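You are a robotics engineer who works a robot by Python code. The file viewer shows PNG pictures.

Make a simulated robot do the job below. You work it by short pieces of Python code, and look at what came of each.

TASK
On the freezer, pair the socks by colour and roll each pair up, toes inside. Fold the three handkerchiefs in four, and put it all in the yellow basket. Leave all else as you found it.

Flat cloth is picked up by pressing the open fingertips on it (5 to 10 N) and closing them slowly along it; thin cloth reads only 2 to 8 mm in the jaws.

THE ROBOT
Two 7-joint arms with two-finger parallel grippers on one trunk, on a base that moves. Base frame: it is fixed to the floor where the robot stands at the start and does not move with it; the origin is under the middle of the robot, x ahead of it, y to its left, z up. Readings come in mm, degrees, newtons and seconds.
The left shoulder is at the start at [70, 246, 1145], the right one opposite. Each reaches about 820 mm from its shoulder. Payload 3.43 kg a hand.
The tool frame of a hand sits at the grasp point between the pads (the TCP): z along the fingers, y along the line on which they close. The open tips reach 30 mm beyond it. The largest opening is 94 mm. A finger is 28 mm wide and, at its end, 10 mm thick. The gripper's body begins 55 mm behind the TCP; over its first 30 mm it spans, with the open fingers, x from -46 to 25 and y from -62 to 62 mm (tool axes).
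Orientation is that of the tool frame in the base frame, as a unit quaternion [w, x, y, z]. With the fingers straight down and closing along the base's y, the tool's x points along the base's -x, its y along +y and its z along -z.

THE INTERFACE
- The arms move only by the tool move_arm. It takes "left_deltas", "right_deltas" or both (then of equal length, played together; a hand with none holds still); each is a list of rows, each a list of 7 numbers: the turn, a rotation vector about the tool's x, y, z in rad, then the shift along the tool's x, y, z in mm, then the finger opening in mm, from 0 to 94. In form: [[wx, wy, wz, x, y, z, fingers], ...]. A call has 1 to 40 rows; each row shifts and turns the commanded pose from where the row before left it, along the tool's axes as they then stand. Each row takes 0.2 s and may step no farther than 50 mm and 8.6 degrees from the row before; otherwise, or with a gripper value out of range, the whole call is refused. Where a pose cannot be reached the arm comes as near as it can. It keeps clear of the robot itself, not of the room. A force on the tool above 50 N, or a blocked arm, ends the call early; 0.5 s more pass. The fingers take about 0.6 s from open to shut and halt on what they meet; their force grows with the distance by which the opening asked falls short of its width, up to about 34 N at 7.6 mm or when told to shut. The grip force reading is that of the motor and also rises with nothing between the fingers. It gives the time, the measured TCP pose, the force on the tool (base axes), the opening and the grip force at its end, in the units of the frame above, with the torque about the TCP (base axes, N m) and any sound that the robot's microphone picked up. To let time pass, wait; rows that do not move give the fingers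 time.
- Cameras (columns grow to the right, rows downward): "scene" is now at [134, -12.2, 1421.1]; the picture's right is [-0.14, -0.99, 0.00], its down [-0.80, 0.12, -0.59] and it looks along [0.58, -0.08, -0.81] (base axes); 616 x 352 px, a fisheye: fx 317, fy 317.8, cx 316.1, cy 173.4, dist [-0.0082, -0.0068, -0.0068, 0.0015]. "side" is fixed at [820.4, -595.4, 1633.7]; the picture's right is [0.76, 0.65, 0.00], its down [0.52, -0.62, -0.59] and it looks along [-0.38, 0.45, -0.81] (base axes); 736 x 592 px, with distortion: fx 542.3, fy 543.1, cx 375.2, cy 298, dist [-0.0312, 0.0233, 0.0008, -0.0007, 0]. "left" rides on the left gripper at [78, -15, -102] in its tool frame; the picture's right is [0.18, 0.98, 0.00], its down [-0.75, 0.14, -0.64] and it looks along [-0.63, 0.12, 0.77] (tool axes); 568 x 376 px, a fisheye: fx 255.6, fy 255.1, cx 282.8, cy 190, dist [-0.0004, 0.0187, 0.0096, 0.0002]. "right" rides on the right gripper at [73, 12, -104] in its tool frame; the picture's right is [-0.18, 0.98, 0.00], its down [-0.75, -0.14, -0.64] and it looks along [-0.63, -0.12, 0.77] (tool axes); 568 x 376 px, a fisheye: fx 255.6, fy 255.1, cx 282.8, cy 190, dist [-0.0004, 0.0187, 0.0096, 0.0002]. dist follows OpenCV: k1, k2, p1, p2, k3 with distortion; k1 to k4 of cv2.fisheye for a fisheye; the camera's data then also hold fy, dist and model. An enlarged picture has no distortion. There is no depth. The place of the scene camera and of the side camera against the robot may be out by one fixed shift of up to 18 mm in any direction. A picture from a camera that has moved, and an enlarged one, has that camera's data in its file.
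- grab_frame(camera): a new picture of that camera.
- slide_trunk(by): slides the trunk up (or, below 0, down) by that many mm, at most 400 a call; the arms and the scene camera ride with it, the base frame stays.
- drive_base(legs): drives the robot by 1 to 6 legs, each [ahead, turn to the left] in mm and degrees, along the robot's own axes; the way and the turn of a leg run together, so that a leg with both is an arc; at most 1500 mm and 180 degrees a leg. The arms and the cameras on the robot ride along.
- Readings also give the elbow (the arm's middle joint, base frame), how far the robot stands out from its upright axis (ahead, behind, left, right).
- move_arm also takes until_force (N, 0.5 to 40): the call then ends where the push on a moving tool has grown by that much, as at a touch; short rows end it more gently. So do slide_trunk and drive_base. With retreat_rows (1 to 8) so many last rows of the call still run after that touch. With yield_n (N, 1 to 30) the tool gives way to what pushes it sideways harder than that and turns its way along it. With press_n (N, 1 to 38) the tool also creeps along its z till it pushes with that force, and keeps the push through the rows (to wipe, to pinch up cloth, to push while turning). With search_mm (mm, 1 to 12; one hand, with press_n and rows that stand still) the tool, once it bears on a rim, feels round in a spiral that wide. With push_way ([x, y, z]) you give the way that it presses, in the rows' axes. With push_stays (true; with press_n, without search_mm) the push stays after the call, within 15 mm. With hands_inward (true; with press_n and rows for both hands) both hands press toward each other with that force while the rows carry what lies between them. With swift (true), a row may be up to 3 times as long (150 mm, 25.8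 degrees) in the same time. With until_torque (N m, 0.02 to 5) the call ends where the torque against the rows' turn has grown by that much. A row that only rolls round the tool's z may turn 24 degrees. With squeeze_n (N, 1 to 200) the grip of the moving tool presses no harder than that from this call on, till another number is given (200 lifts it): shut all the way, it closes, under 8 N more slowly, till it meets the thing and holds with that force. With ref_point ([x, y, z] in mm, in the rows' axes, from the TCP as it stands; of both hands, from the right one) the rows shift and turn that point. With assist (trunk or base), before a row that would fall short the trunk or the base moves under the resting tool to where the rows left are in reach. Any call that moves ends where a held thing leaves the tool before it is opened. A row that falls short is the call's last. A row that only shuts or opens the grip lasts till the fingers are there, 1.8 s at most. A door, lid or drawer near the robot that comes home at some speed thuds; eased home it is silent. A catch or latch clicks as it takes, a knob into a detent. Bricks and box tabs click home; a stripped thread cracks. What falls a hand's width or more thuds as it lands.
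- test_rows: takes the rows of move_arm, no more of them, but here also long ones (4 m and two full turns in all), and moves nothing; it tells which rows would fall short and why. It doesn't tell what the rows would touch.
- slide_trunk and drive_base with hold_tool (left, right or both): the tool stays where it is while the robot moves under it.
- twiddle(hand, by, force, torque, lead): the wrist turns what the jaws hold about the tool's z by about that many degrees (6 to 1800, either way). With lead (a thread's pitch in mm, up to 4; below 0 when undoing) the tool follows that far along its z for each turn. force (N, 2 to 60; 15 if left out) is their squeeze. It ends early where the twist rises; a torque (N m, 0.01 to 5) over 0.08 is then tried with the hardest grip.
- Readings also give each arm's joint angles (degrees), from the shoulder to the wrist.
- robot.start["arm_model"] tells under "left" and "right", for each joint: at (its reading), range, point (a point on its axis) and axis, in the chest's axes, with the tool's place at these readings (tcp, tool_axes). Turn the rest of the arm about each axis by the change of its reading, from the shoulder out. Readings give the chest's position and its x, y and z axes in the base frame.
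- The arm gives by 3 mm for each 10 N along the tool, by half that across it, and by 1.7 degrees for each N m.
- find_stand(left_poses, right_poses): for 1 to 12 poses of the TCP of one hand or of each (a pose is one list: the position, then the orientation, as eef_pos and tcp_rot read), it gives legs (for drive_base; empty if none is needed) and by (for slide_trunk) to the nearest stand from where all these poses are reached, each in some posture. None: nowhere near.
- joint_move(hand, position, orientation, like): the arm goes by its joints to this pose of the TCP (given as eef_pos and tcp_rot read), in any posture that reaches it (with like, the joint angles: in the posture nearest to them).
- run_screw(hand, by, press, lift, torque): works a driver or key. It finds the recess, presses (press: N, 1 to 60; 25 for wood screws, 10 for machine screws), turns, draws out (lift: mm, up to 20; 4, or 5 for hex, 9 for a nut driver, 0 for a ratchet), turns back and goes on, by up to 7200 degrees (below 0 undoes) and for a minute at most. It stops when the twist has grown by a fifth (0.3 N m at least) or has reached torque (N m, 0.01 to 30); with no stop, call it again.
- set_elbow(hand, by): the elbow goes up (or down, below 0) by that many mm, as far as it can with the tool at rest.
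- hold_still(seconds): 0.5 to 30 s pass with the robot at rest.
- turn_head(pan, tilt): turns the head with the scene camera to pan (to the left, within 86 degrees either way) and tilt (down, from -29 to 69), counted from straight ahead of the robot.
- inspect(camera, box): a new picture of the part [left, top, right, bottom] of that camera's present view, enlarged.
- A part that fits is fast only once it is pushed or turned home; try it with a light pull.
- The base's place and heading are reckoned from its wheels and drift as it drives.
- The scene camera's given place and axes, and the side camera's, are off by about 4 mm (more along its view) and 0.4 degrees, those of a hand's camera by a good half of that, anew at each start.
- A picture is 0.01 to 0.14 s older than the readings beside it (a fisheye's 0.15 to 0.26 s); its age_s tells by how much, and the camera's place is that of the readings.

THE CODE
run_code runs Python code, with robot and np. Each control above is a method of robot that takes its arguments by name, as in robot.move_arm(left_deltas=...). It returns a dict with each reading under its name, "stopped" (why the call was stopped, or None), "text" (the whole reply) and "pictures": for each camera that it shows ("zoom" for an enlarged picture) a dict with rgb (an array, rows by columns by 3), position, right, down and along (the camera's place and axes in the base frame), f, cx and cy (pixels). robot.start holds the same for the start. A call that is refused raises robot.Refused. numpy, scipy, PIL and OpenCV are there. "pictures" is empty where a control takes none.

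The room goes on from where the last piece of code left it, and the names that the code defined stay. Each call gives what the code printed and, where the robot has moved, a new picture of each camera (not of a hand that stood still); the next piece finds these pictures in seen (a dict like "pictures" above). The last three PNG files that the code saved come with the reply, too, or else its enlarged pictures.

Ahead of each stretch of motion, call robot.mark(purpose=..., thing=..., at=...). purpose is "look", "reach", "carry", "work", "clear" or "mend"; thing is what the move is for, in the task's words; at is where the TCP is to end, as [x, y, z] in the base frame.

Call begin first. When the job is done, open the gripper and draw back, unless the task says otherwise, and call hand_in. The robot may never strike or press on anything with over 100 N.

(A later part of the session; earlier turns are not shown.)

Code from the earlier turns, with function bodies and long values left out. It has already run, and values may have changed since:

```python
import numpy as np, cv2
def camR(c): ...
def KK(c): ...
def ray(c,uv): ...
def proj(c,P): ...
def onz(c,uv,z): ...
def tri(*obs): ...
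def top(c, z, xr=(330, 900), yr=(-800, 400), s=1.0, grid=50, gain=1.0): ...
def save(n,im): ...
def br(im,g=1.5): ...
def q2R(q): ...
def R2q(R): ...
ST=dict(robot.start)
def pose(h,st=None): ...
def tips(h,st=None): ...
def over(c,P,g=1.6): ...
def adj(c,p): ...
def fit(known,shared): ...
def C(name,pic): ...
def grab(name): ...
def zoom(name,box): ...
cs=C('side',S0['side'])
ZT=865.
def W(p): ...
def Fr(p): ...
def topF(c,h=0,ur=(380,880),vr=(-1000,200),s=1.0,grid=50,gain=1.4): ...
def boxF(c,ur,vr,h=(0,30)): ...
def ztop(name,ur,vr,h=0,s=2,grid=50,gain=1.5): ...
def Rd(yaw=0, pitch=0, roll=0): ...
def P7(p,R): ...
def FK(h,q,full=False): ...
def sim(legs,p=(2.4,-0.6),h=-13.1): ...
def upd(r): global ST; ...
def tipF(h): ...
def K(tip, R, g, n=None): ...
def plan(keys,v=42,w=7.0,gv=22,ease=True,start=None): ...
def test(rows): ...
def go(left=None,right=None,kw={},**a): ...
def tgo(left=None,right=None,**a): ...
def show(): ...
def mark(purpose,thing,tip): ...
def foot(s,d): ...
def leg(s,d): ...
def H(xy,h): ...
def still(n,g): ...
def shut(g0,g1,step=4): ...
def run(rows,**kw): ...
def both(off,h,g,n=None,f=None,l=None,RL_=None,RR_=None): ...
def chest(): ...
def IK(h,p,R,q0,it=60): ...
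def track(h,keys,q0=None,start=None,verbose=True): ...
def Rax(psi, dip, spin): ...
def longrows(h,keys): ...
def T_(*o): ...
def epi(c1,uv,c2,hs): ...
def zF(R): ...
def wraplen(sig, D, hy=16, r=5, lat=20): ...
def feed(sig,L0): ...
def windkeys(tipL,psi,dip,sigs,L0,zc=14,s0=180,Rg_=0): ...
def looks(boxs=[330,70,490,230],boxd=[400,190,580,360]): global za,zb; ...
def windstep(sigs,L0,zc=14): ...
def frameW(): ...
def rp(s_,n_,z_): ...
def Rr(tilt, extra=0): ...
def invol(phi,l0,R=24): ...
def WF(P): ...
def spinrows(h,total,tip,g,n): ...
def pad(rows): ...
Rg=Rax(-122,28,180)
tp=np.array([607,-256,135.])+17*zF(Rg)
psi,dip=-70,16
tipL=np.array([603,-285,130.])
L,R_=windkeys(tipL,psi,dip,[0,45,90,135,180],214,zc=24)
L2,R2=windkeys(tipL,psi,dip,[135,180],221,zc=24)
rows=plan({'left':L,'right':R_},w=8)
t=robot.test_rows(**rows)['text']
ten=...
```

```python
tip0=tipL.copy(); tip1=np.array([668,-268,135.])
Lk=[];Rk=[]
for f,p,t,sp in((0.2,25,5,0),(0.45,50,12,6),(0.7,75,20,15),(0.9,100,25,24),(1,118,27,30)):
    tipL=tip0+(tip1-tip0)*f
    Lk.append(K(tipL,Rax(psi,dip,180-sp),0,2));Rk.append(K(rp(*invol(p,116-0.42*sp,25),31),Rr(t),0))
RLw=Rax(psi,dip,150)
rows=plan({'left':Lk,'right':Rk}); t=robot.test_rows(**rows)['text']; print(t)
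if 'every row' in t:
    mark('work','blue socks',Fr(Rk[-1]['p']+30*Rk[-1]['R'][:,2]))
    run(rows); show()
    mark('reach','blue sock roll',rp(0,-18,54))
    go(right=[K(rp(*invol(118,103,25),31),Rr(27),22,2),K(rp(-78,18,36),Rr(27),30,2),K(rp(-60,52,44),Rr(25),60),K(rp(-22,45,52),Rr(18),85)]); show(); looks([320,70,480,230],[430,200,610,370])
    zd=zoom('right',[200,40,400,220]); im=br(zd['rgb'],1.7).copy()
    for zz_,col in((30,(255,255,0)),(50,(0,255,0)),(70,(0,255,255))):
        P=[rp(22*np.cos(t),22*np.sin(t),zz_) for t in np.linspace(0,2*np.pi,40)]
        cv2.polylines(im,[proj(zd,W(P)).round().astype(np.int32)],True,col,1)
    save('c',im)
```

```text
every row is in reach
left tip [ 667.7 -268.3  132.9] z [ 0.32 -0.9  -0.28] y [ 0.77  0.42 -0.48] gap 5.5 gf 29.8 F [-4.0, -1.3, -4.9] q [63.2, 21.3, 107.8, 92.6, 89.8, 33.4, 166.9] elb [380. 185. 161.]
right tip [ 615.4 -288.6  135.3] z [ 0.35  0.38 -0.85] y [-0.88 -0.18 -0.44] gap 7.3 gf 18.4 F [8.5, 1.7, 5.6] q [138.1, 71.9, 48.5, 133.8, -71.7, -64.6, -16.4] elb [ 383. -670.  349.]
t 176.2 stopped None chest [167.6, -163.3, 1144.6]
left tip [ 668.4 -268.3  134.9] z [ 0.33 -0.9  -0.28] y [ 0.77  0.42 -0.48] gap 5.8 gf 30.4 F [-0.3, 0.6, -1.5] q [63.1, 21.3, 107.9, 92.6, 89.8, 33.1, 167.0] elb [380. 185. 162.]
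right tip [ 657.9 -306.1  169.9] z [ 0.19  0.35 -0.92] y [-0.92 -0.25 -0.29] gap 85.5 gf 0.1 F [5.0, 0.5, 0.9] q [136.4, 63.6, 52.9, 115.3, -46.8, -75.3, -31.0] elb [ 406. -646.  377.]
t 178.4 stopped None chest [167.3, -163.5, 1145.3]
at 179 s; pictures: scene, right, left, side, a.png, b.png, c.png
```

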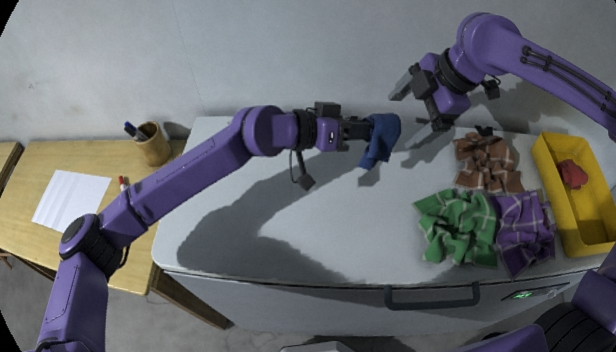

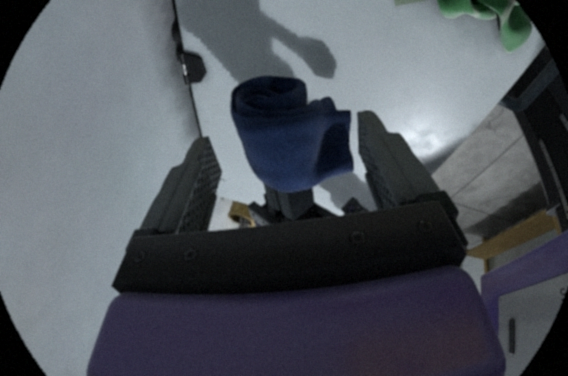

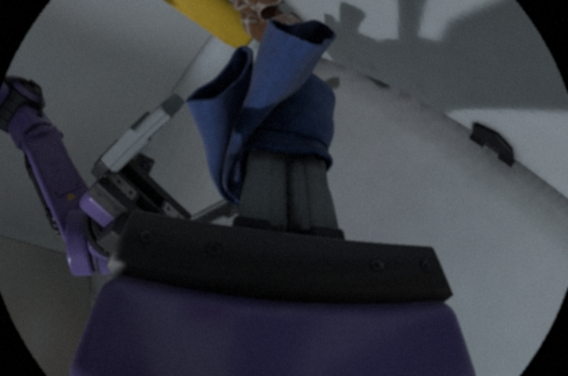

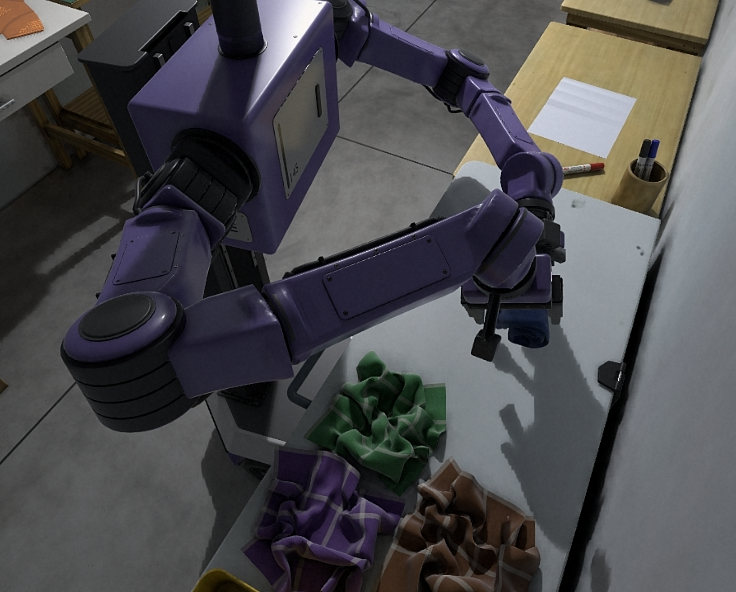

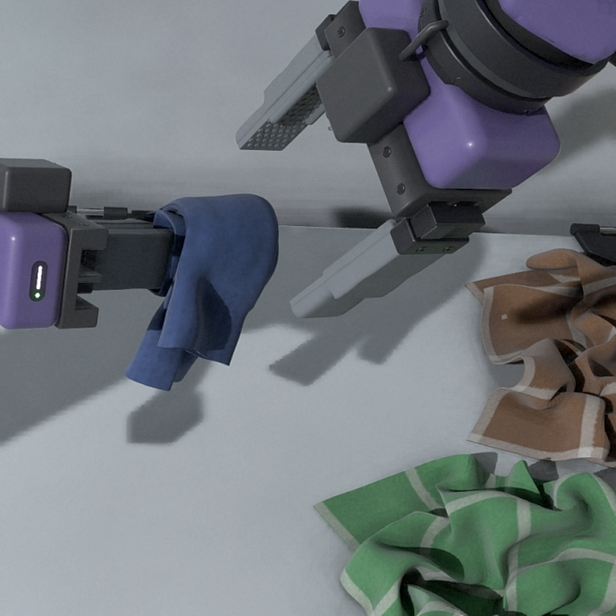

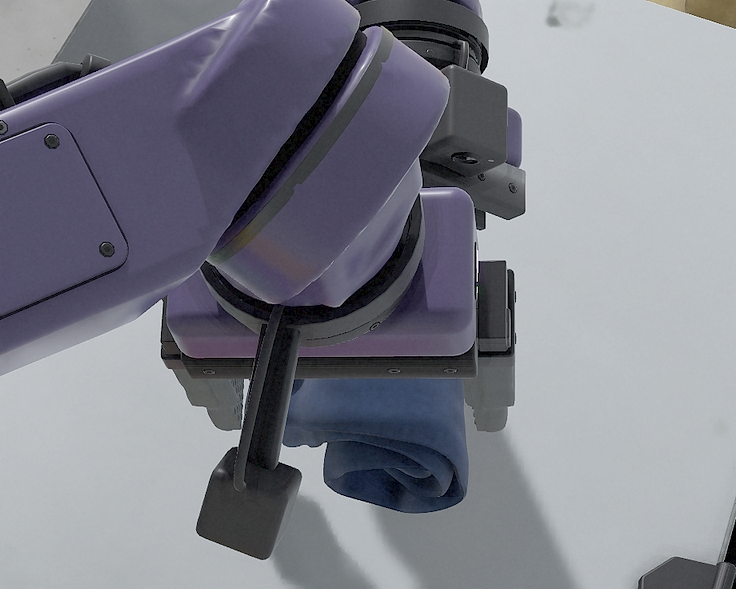

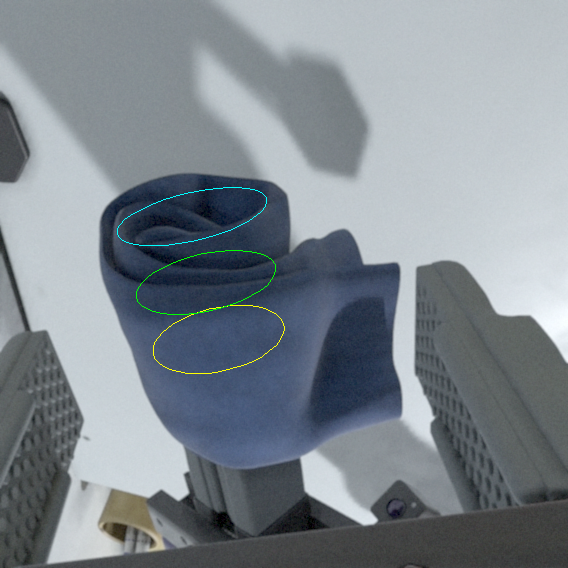

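```python
a,n,s=frameW()
go(right=[K(rp(-10,8,54),Rr(15),90),K(rp(-2,-19,55),Rr(12),85,2),K(rp(3,-19,55),Rr(12),0,9),K(rp(3,-19,55),Rr(12),0,2)]); show()
looks([320,70,480,230],[430,200,610,370])
zc=zoom('left',[160,10,390,240]); save('c',br(zc['rgb'],1.6))
```

```text
left tip [ 667.8 -267.8  135. ] z [ 0.32 -0.9  -0.28] y [ 0.77  0.42 -0.48] gap 5.8 gf 30.1 F [-2.9, 1.1, -1.3] q [63.1, 21.4, 108.0, 92.7, 90.0, 33.3, 166.8] elb [381. 186. 162.]
right tip [ 677.5 -285.7  109.3] z [ 0.11  0.32 -0.94] y [-0.94 -0.28 -0.2 ] gap 15.1 gf 33.8 F [7.1, -2.0, 1.3] q [127.4, 54.2, 51.3, 107.6, -46.6, -69.1, -36.2] elb [ 444. -610.  380.]
t 183.3 stopped None chest [167.6, -163.3, 1145.3]
at 184 s; pictures: scene, right, side, a.png, b.png, c.png
```

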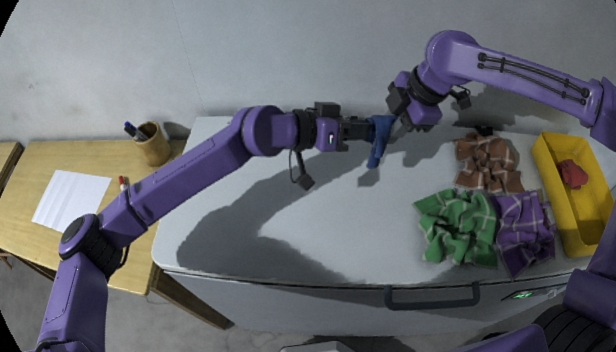

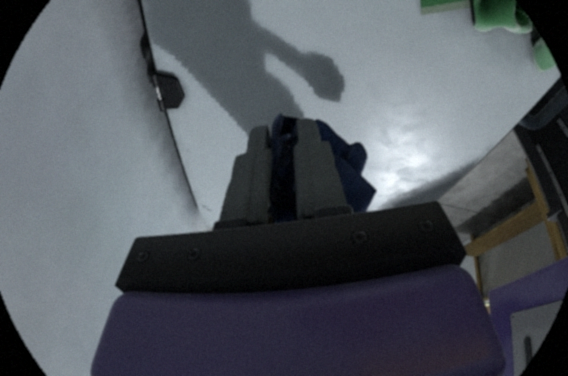

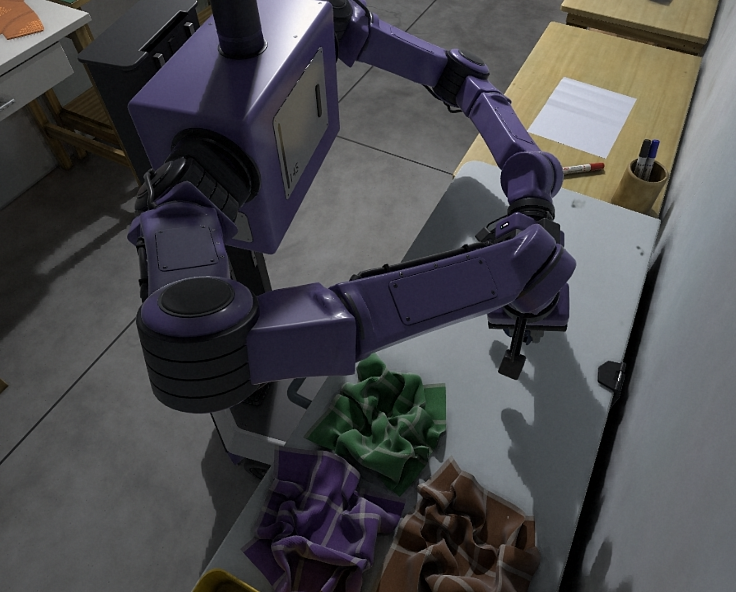

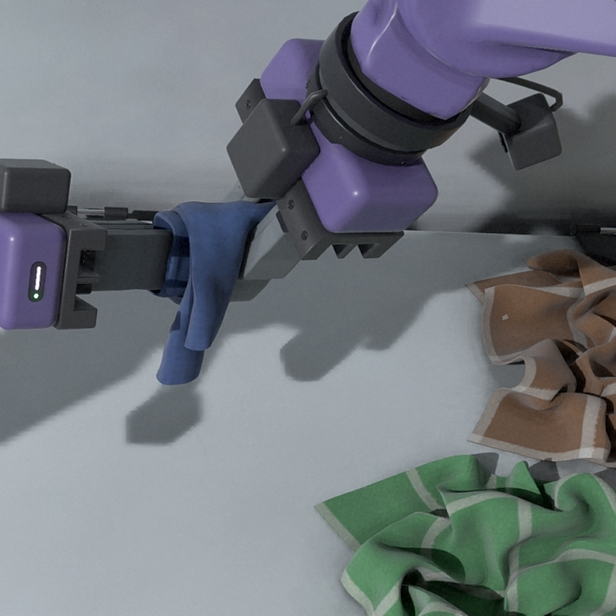

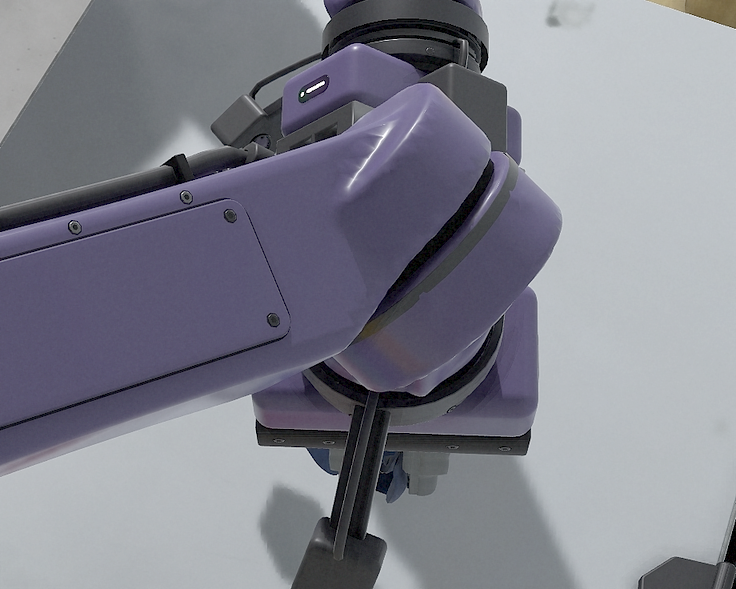

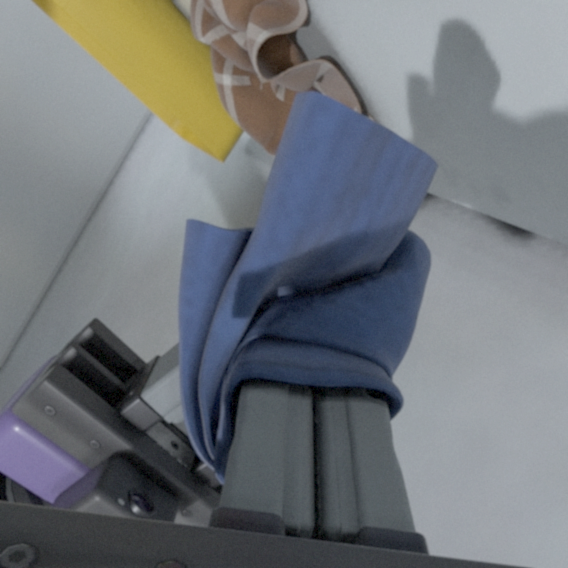

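```python
mark('clear','blue sock roll',tipF('left')-65*a)
rows=[[0,0,np.radians(10),0,0,0,g] for g in(0,12.5,12.5)]+[[0,0,np.radians(1.5),0,0,-4,12.5]]*7
r=run({'left_deltas':rows}); show()
looks([320,70,480,230],[430,200,610,370])
zc=zoom('left',[160,10,390,240]); save('c',br(zc['rgb'],1.6))
```

```text
left tip [ 659.1 -243.1  142.6] z [ 0.33 -0.9  -0.28] y [0.94 0.29 0.17] gap 12.0 gf 0.0 F [-1.2, -0.1, -0.7] q [62.9, 26.3, 109.0, 97.3, 90.9, 34.1, 126.6] elb [368. 208. 165.]
right tip [ 677.2 -285.   109.2] z [ 0.11  0.32 -0.94] y [-0.94 -0.28 -0.2 ] gap 14.7 gf 34.1 F [5.9, 0.4, 0.9] q [127.4, 54.2, 51.3, 107.7, -46.7, -69.0, -36.2] elb [ 444. -610.  380.]
t 187.2 stopped None chest [167.6, -163.2, 1145.3]
at 189 s; pictures: scene, left, side, a.png, b.png, c.png
```

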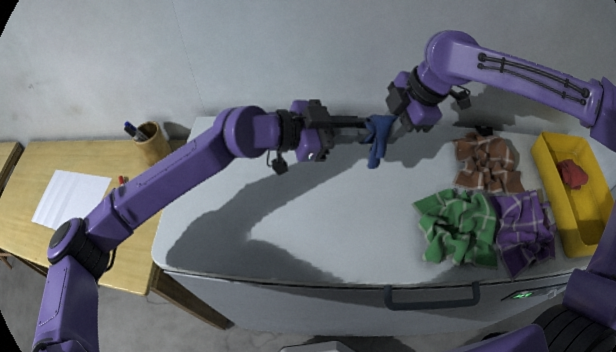

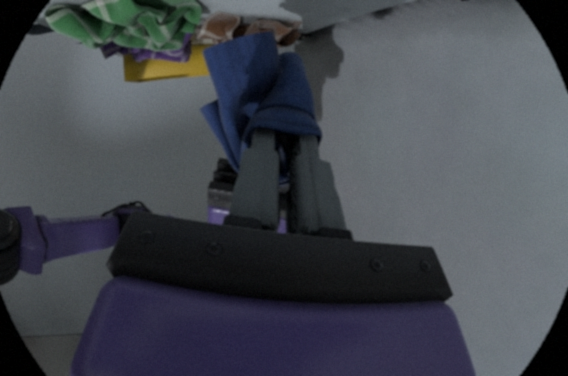

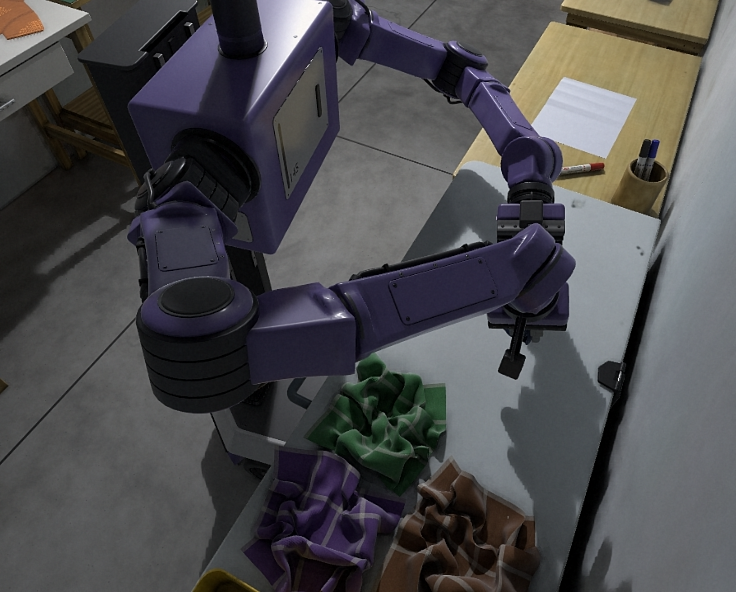

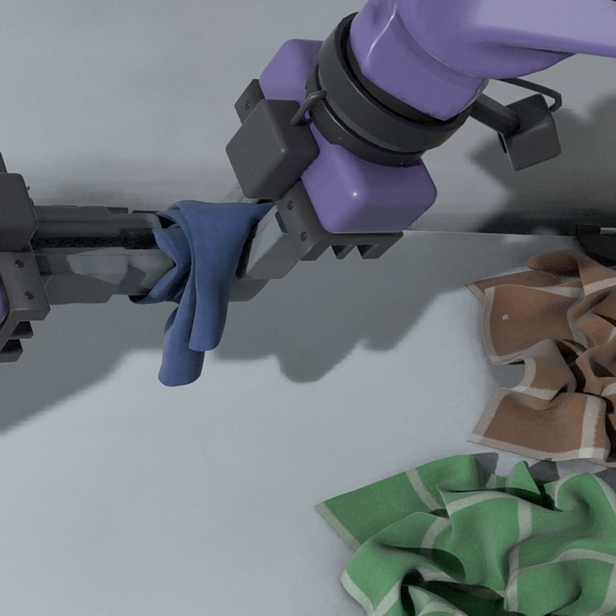

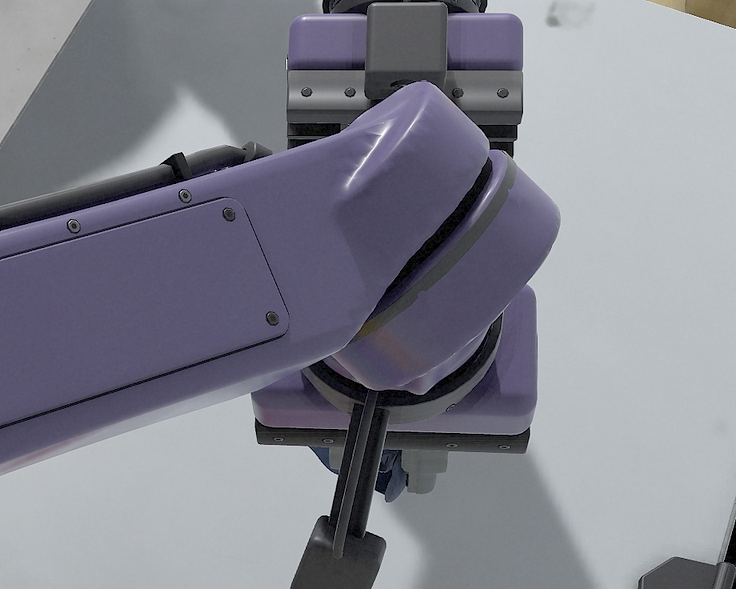

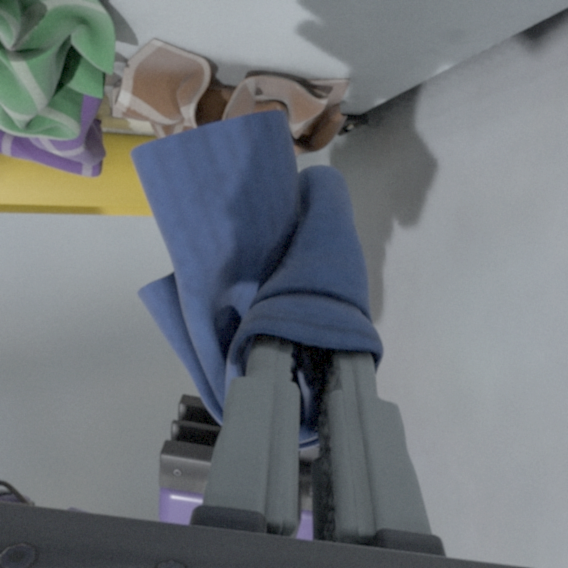

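```python
r=run({'left_deltas':[[0,0,0,0,0,-d,12.5] for d in(4,6,8,14,20)]}); show()
ze=zoom('scene',[340,100,420,180]); save('a',br(ze['rgb'],1.6))
zc=zoom('left',[190,0,370,170]); save('b',br(zc['rgb'],1.7))
zk=zoom('scene',[530,125,616,211]); save('c',topF(zk,18,(600,800),(-950,-700),3,25,1.3))
```

```text
left tip [ 641.8 -195.4  156.8] z [ 0.33 -0.9  -0.28] y [0.94 0.29 0.17] gap 12.0 gf 0.0 F [-1.1, -0.1, -0.5] q [61.7, 35.2, 112.2, 104.4, 94.6, 36.9, 123.7] elb [342. 244. 171.]
right tip [ 676.8 -284.5  109.5] z [ 0.11  0.32 -0.94] y [-0.94 -0.28 -0.2 ] gap 14.7 gf 33.8 F [5.1, 0.4, 0.6] q [127.3, 54.2, 51.3, 107.7, -46.7, -69.0, -36.2] elb [ 444. -610.  380.]
t 194.7 stopped None chest [167.1, -162.8, 1145.3]
at 195 s; pictures: scene, left, side, a.png, b.png, c.png
```

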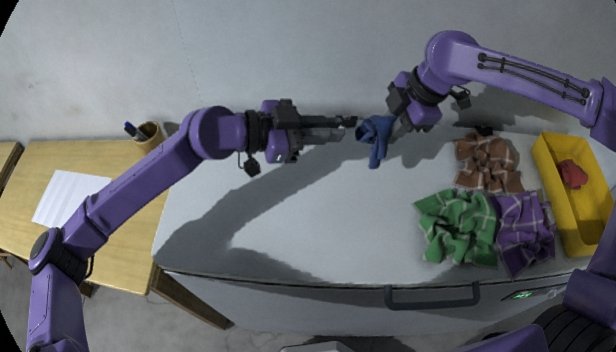

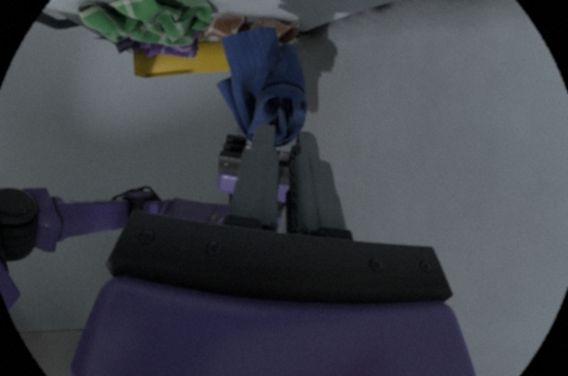

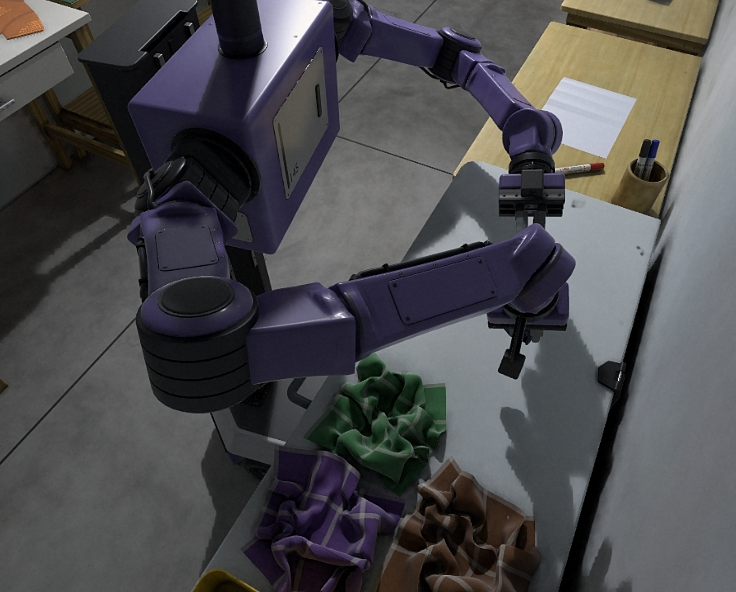

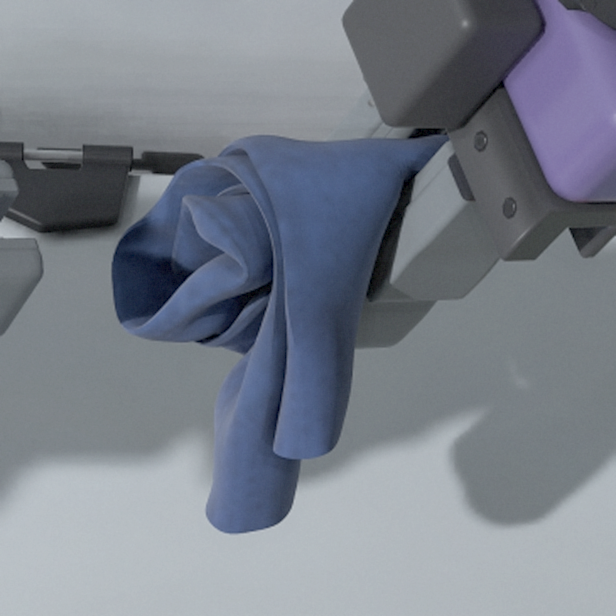

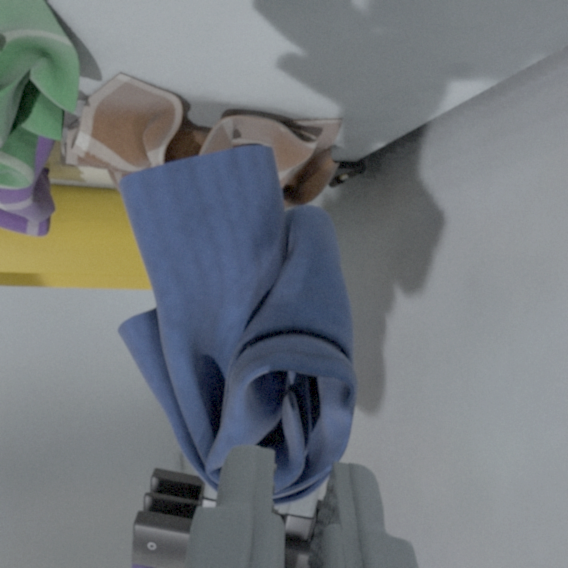

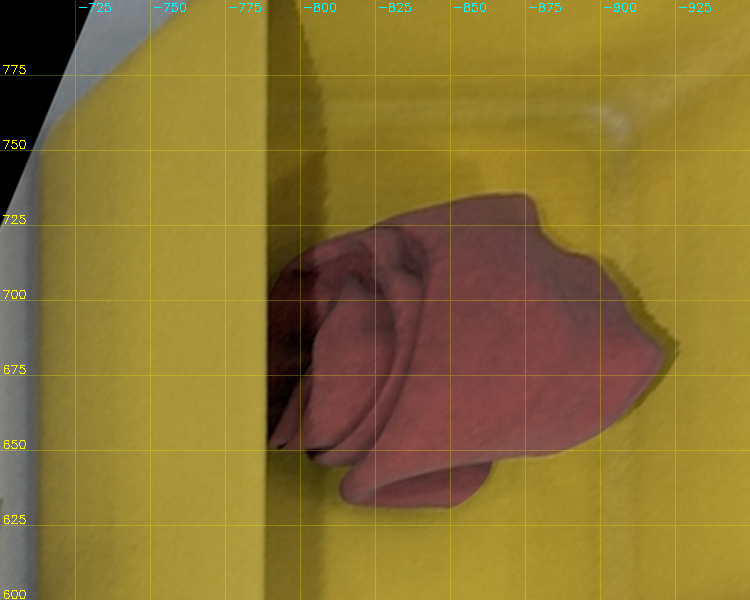

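```python
R_=[K((690,-360,150),Rd(90,12,-12),0),K((698,-720,160),Rd(20,8,-12),0),K((698,-835,135),Rd(0,8,-14),0),K((700,-838,88),Rd(0,7,-14),0,2),K((702,-800,55),Rd(0,5,-12),0,3),K((703,-773,22),Rd(0,3,-2),0,4)]
rows=plan({'right':R_},v=38); t=robot.test_rows(**rows)['text']; print(t); track('right',R_)
if 'every row' in t:
    mark('carry','blue sock roll',(703,-773,22))
    run(rows); show()
    zk=zoom('scene',[520,115,600,205]); save('a',br(zk['rgb'],1.4))
    zd=zoom('right',[170,40,430,240]); save('b',br(zd['rgb'],1.5))
```

```text
every row is in reach
right [ 690. -360.  150.] [140.  61.  44. 110. -48. -79. -17.] err 0.0 elb [ 406. -640.  388.]
right [ 698. -720.  160.] [ 162.   89.   32.   86.  -62. -115.   25.] err 0.0 elb [ 329. -702.  291.]
right [ 698. -835.  135.] [ 154.   82.   27.   65.  -65. -101.   22.] err 0.001 elb [ 345. -694.  319.]
right [ 700. -838.   88.] [147.  81.  25.  63. -65. -92.  19.] err 0.0 elb [ 352. -692.  315.]
right [ 702. -800.   55.] [143.  80.  24.  68. -63. -89.  23.] err 0.0 elb [ 357. -689.  316.]
right [ 703. -773.   22.] [133.  76.  26.  62. -47. -85.  15.] err 0.0 elb [ 376. -680.  318.]
left tip [ 642.3 -195.9  156.6] z [ 0.33 -0.9  -0.28] y [0.94 0.29 0.17] gap 12.0 gf 0.1 F [-0.9, 0.3, -0.5] q [61.7, 35.1, 112.2, 104.2, 94.7, 36.9, 123.6] elb [342. 244. 170.]
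right tip [ 704.4 -774.4   20.9] z [ 0.05 -0.03 -1.  ] y [ 0.    1.   -0.03] gap 13.9 gf 33.1 F [-0.9, 0.3, 0.8] q [129.5, 76.4, 30.2, 61.8, -48.4, -86.3, 15.4] elb [ 376. -681.  313.]
t 200.5 stopped None chest [167.4, -163.2, 1145.1]
at 202 s; pictures: scene, right, side, a.png, b.png
```

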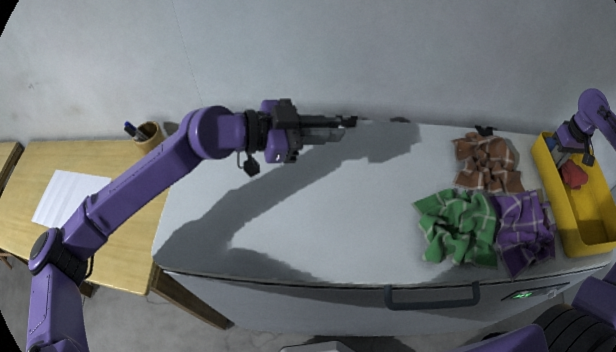

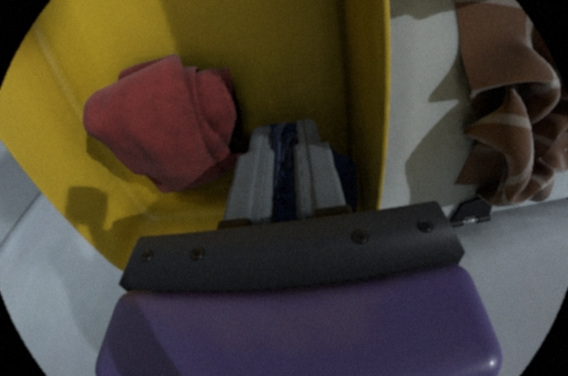

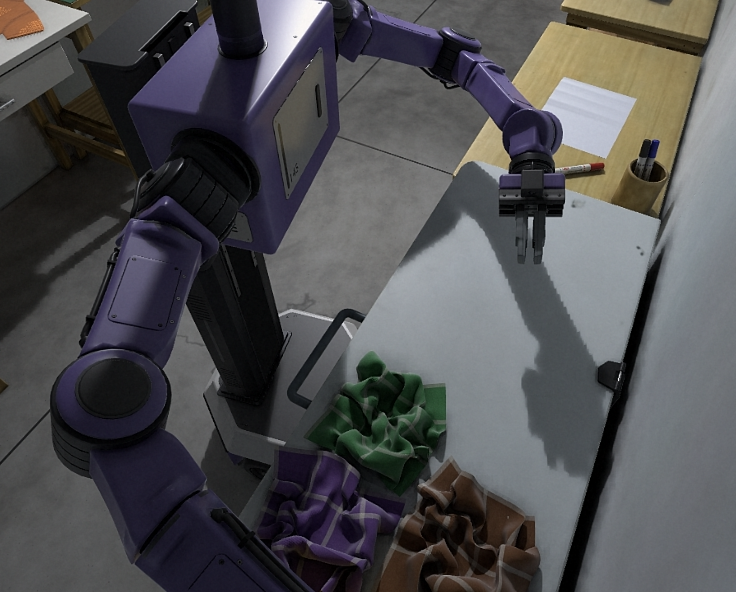

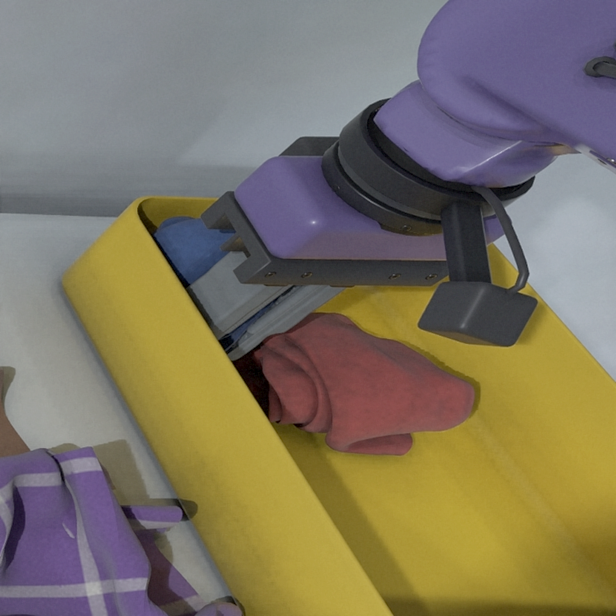

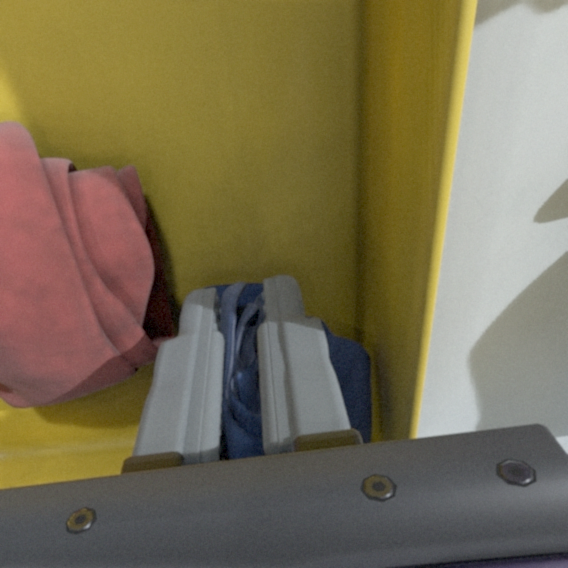

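```python
show()
mark('clear','blue sock roll',(700,-760,140))
R_=[K((703,-774,20),Rd(0,3,-2),34,4),K((690,-774,40),Rd(0,3,-2),36,2),K((690,-774,100),Rd(0,3,-2),36,2),K((715,-770,140),Rd(0,8,-4),36,2)]
rows=plan({'right':R_}); t=robot.test_rows(**rows)['text']; print(t)
if 'every row' in t:
    run(rows); show()
    zk=zoom('scene',[520,115,600,205]); save('a',br(zk['rgb'],1.4))
    zd=zoom('right',[170,20,400,220]); save('b',br(zd['rgb'],1.5))
```

```text
left tip [ 642.3 -195.9  156.6] z [ 0.33 -0.9  -0.28] y [0.94 0.29 0.17] gap 12.0 gf 0.1 F [-0.9, 0.3, -0.5] q [61.7, 35.1, 112.2, 104.2, 94.7, 36.9, 123.6] elb [342. 244. 170.]
right tip [ 704.4 -774.4   20.9] z [ 0.05 -0.03 -1.  ] y [ 0.    1.   -0.03] gap 13.9 gf 33.1 F [-0.9, 0.3, 0.8] q [129.5, 76.4, 30.2, 61.8, -48.4, -86.3, 15.4] elb [ 376. -681.  313.]
t 200.5 stopped None chest [167.4, -163.2, 1145.1]
every row is in reach
left tip [ 642.  -196.5  156.6] z [ 0.33 -0.9  -0.28] y [0.94 0.29 0.17] gap 12.0 gf 0.0 F [-0.4, 0.1, -0.6] q [61.6, 35.1, 112.2, 104.3, 94.7, 36.8, 123.5] elb [342. 244. 171.]
right tip [ 714.9 -769.9  140.6] z [ 0.14 -0.07 -0.99] y [ 0.01  1.   -0.07] gap 36.0 gf 0.1 F [-0.9, 0.4, -0.4] q [143.6, 79.7, 39.0, 65.8, -53.0, -105.4, 27.0] elb [ 357. -689.  324.]
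t 206.2 stopped None chest [167.5, -163.5, 1146.3]
at 206 s; pictures: scene, right, side, a.png, b.png
```

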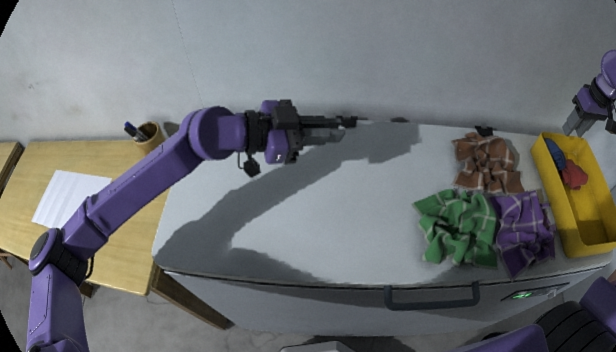

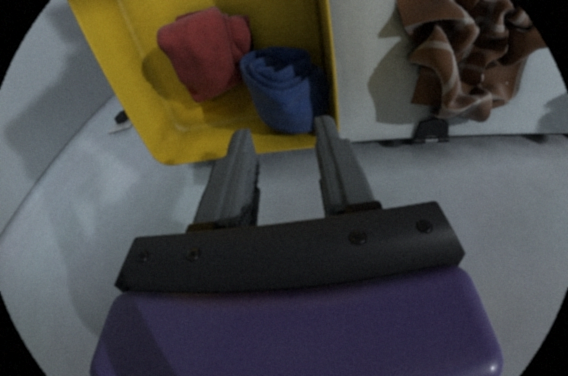

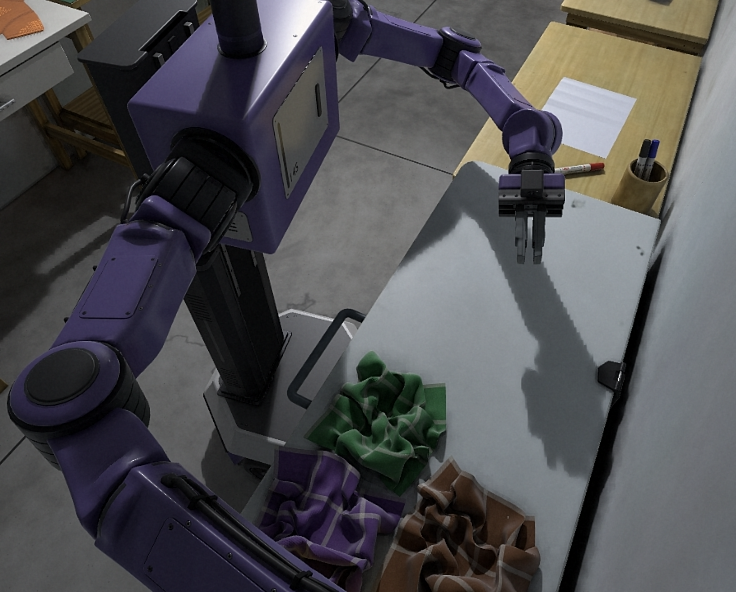

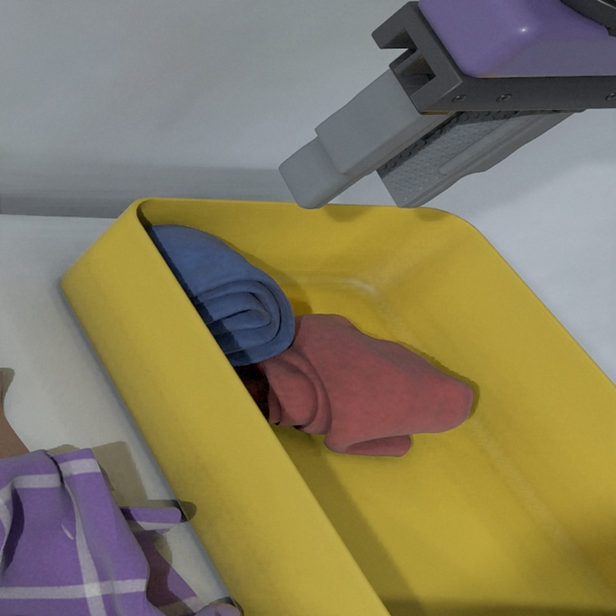

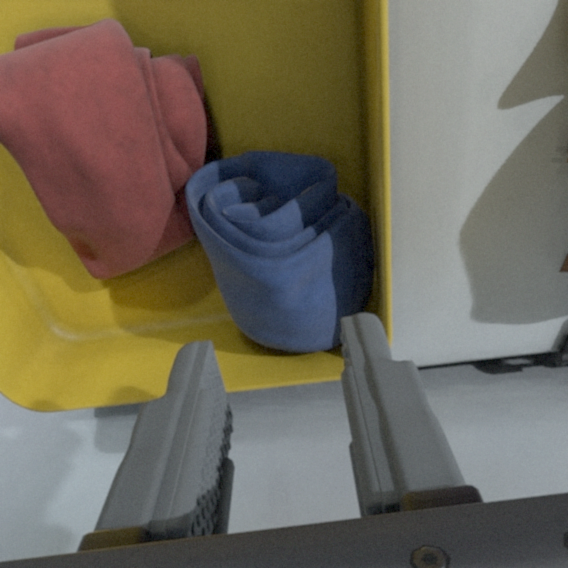

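```python
show()
zg=zoom('side',[295,340,460,500]); save('a',br(zg['rgb'],1.8))
zs_=zoom('scene',[405,180,510,275]); save('b',br(zs_['rgb'],1.4))
save('c',ztop('side',(410,850),(-740,-320),h=8,s=2.2,gain=1.8))
```

```text
left tip [ 642.  -196.5  156.6] z [ 0.33 -0.9  -0.28] y [0.94 0.29 0.17] gap 12.0 gf 0.0 F [-0.4, 0.1, -0.6] q [61.6, 35.1, 112.2, 104.3, 94.7, 36.8, 123.5] elb [342. 244. 171.]
right tip [ 714.9 -769.9  140.6] z [ 0.14 -0.07 -0.99] y [ 0.01  1.   -0.07] gap 36.0 gf 0.1 F [-0.9, 0.4, -0.4] q [143.6, 79.7, 39.0, 65.8, -53.0, -105.4, 27.0] elb [ 357. -689.  324.]
t 206.2 stopped None chest [167.5, -163.5, 1146.3]
at 206 s; pictures: a.png, b.png, c.png
```

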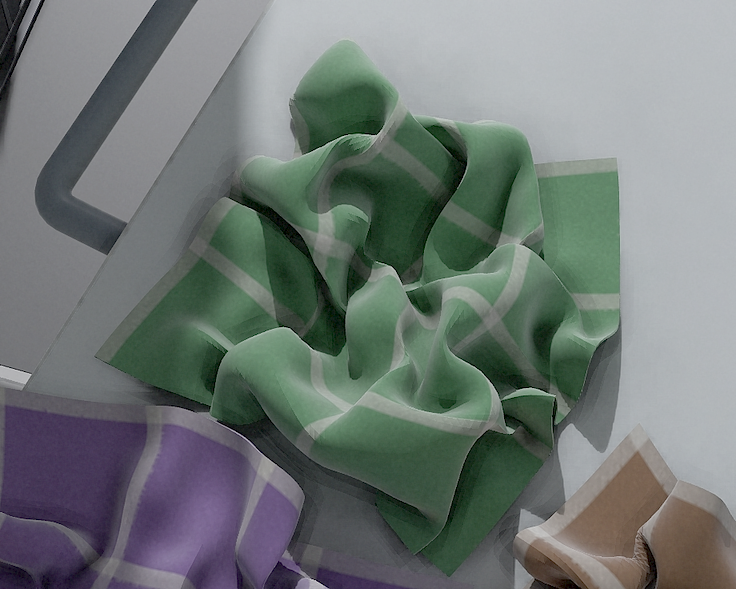

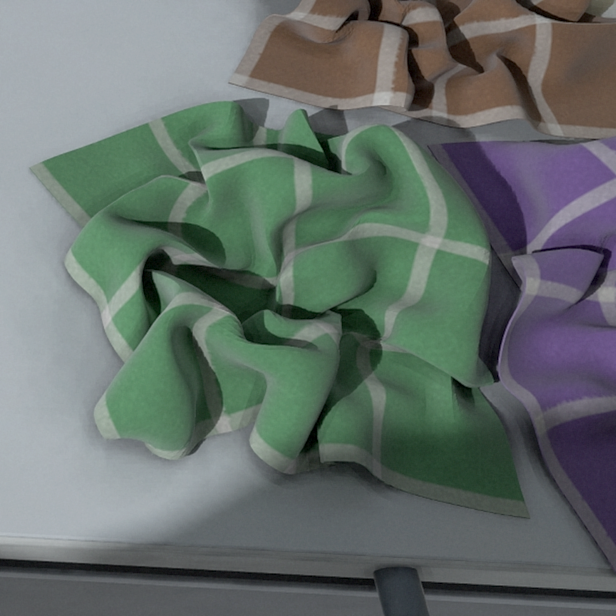

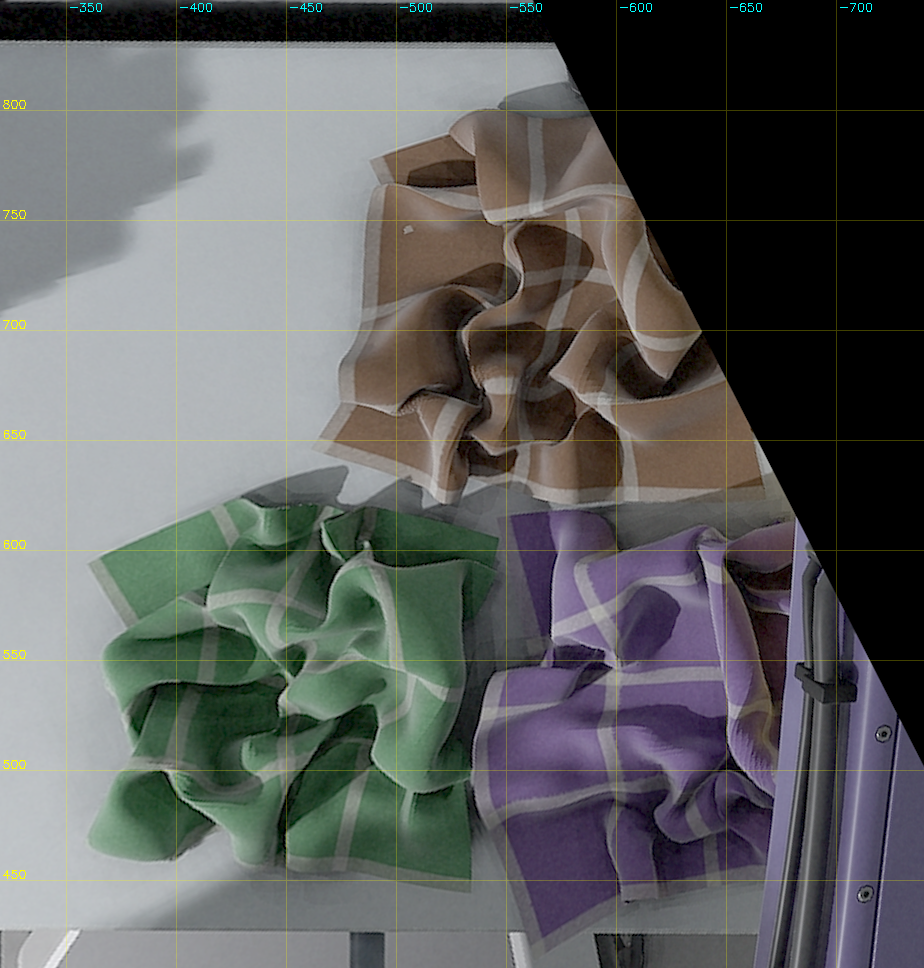

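```python
print('desk legs behind',Fr(onz(cs,[(155,203),(75,170),(5,385)],0)).round().tolist())
kl=K((563,-90,150),Rd(-58),28)
q,e,el=IK('left',kl['p'],kl['R'],[140,5,30,110,-25,-55,-5]); print(q.round(),e,el.round())
R_=[K((680,-560,160),Rd(50,3),32),K((622,-333,150),Rd(90),28)]
rows=plan({'right':R_}); print(robot.test_rows(**rows)['text'])
mark('reach','green handkerchief',(563,-90,150))
r=upd(robot.joint_move(hand='left',position=[float(x) for x in kl['p']],orientation=[float(x) for x in R2q(kl['R'])],like=[float(x) for x in q]))
t=robot.test_rows(**rows)['text']; print(t)
if 'every row' in t: run(rows)
show(); print(ST['stands out'])
b=ST['robot x, y, heading']; p0=Fr([b[0],b[1],ZT])[:2]
legs=[[20,-111],[107,0],[20,100]]; print(p0,sim(legs,p0,b[2]-13))
```

```text
desk legs behind [[-930.0, 323.0, -865.0], [-1397.0, 325.0, -865.0], [-803.0, -579.0, -865.0]]
[147.   4.  42.  99.  -8. -71.   1.] 1.378879353135909e-05 [319.  91. 513.]
every row is in reach
every row is in reach
left tip [563.2 -90.5 149.9] z [-0. -0. -1.] y [ 0.85  0.53 -0.  ] gap 12.0 gf 0.1 F [0.6, -0.8, -0.8] q [147.3, 3.4, 41.9, 99.1, -7.5, -70.9, 0.6] elb [320.  90. 513.]
right tip [ 622.1 -332.3  149.2] z [ 0. -0. -1.] y [-1.  0. -0.] gap 28.3 gf 0.0 F [3.5, -0.7, 0.4] q [134.5, 53.0, 53.3, 112.1, -36.2, -98.6, 0.7] elb [ 433. -608.  404.]
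t 212.7 stopped None chest [167.6, -163.6, 1145.8]
[510.0, 270.0, 320.0, 540.0]
[ 124.34365235 -198.45769353] (array([ 129.9, -329.2]), 0.3)
at 213 s; pictures: scene, right, left, side
```

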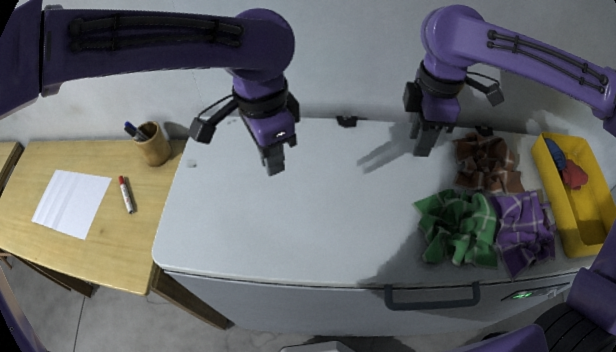

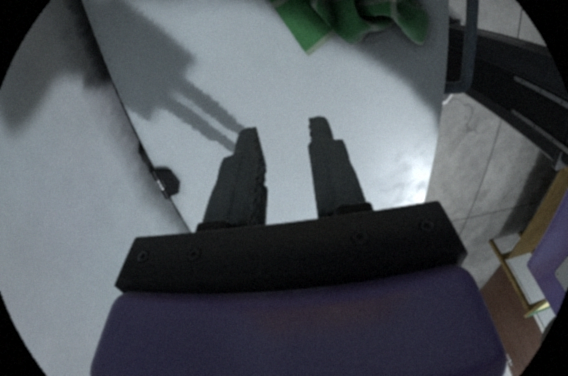

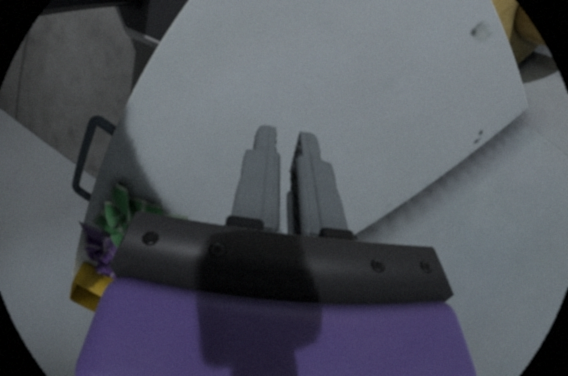

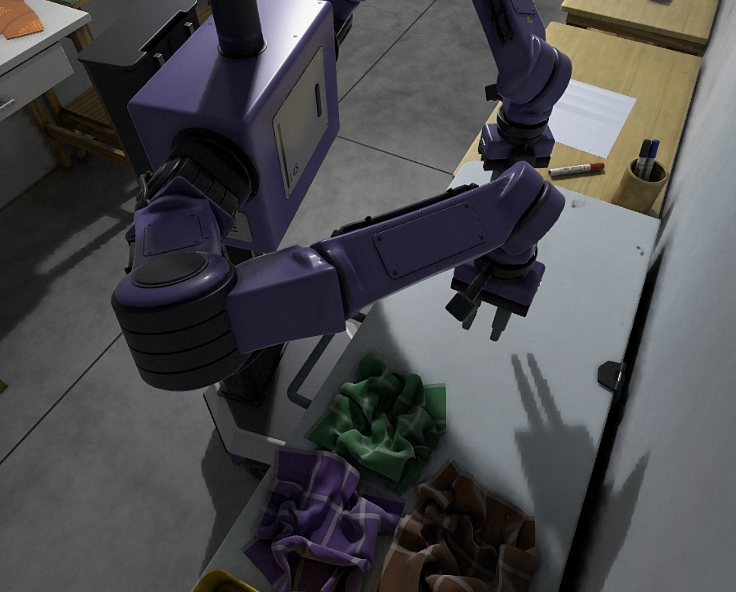

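```python
mark('reach','green handkerchief',(575,-315,150))
r=upd(robot.drive_base(legs=legs)); show()
za=zoom('scene',[290,130,470,290]); save('a',br(za['rgb'],1.3))
c0=grab('side'); 
def tipbox(c,h,m=45):
    uv=proj(c,tips(h)).mean(0); return [uv[0]-m,uv[1]-m*0.8,uv[0]+m,uv[1]+m*0.8]
zb=zoom('side',tipbox(c0,'left')); save('b',over(zb,tips('left'),1.8))
zc=zoom('side',tipbox(c0,'right')); save('c',over(zc,tips('right'),1.8))
```

```text
left tip [ 349.9 -598.2  150. ] z [-0.  0. -1.] y [ 0.73 -0.69 -0.  ] gap 12.0 gf 0.0 F [-0.7, -0.8, -0.6] q [147.3, 3.3, 41.9, 98.9, -7.3, -71.0, 0.6] elb [ 463. -316.  513.]
right tip [ 129.9 -715.6  149.3] z [ 0. -0. -1.] y [-0.25  0.97 -0.  ] gap 28.3 gf 0.1 F [0.1, -4.6, 0.6] q [134.7, 53.3, 53.2, 112.3, -36.2, -98.5, 0.7] elb [-185. -602.  403.]
t 220.5 stopped stopped in leg 1: the robot was blocked (the scanner: something stands in the base's way); the commanded pose is now the measured one chest [179.4, -166.0, 1145.8]
[[469.0, 304.0], [480.0, 362.0], [291.0, 422.0], [281.0, 362.0], [456.0, 235.0], [445.0, 179.0], [260.0, 235.0], [269.0, 292.0]]
Traceback (most recent call last):
  File "code75", line 9, in <module>
    zc=zoom('side',tipbox(c0,'right')); save('c',over(zc,tips('right'),1.8))
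  File "code8", line 5, in zoom
    def zoom(name,box): return C(name,robot.inspect(camera=name,box=[int(b) for b in box])['pictures']['zoom'])
                                      ~~~~~~~~~~~~~^^^^^^^^^^^^^^^^^^^^^^^^^^^^^^^^^^^^^^^
Refused: -51 is not a number from 0 to 736
at 221 s; pictures: scene, right, left, side, a.png, b.png
```

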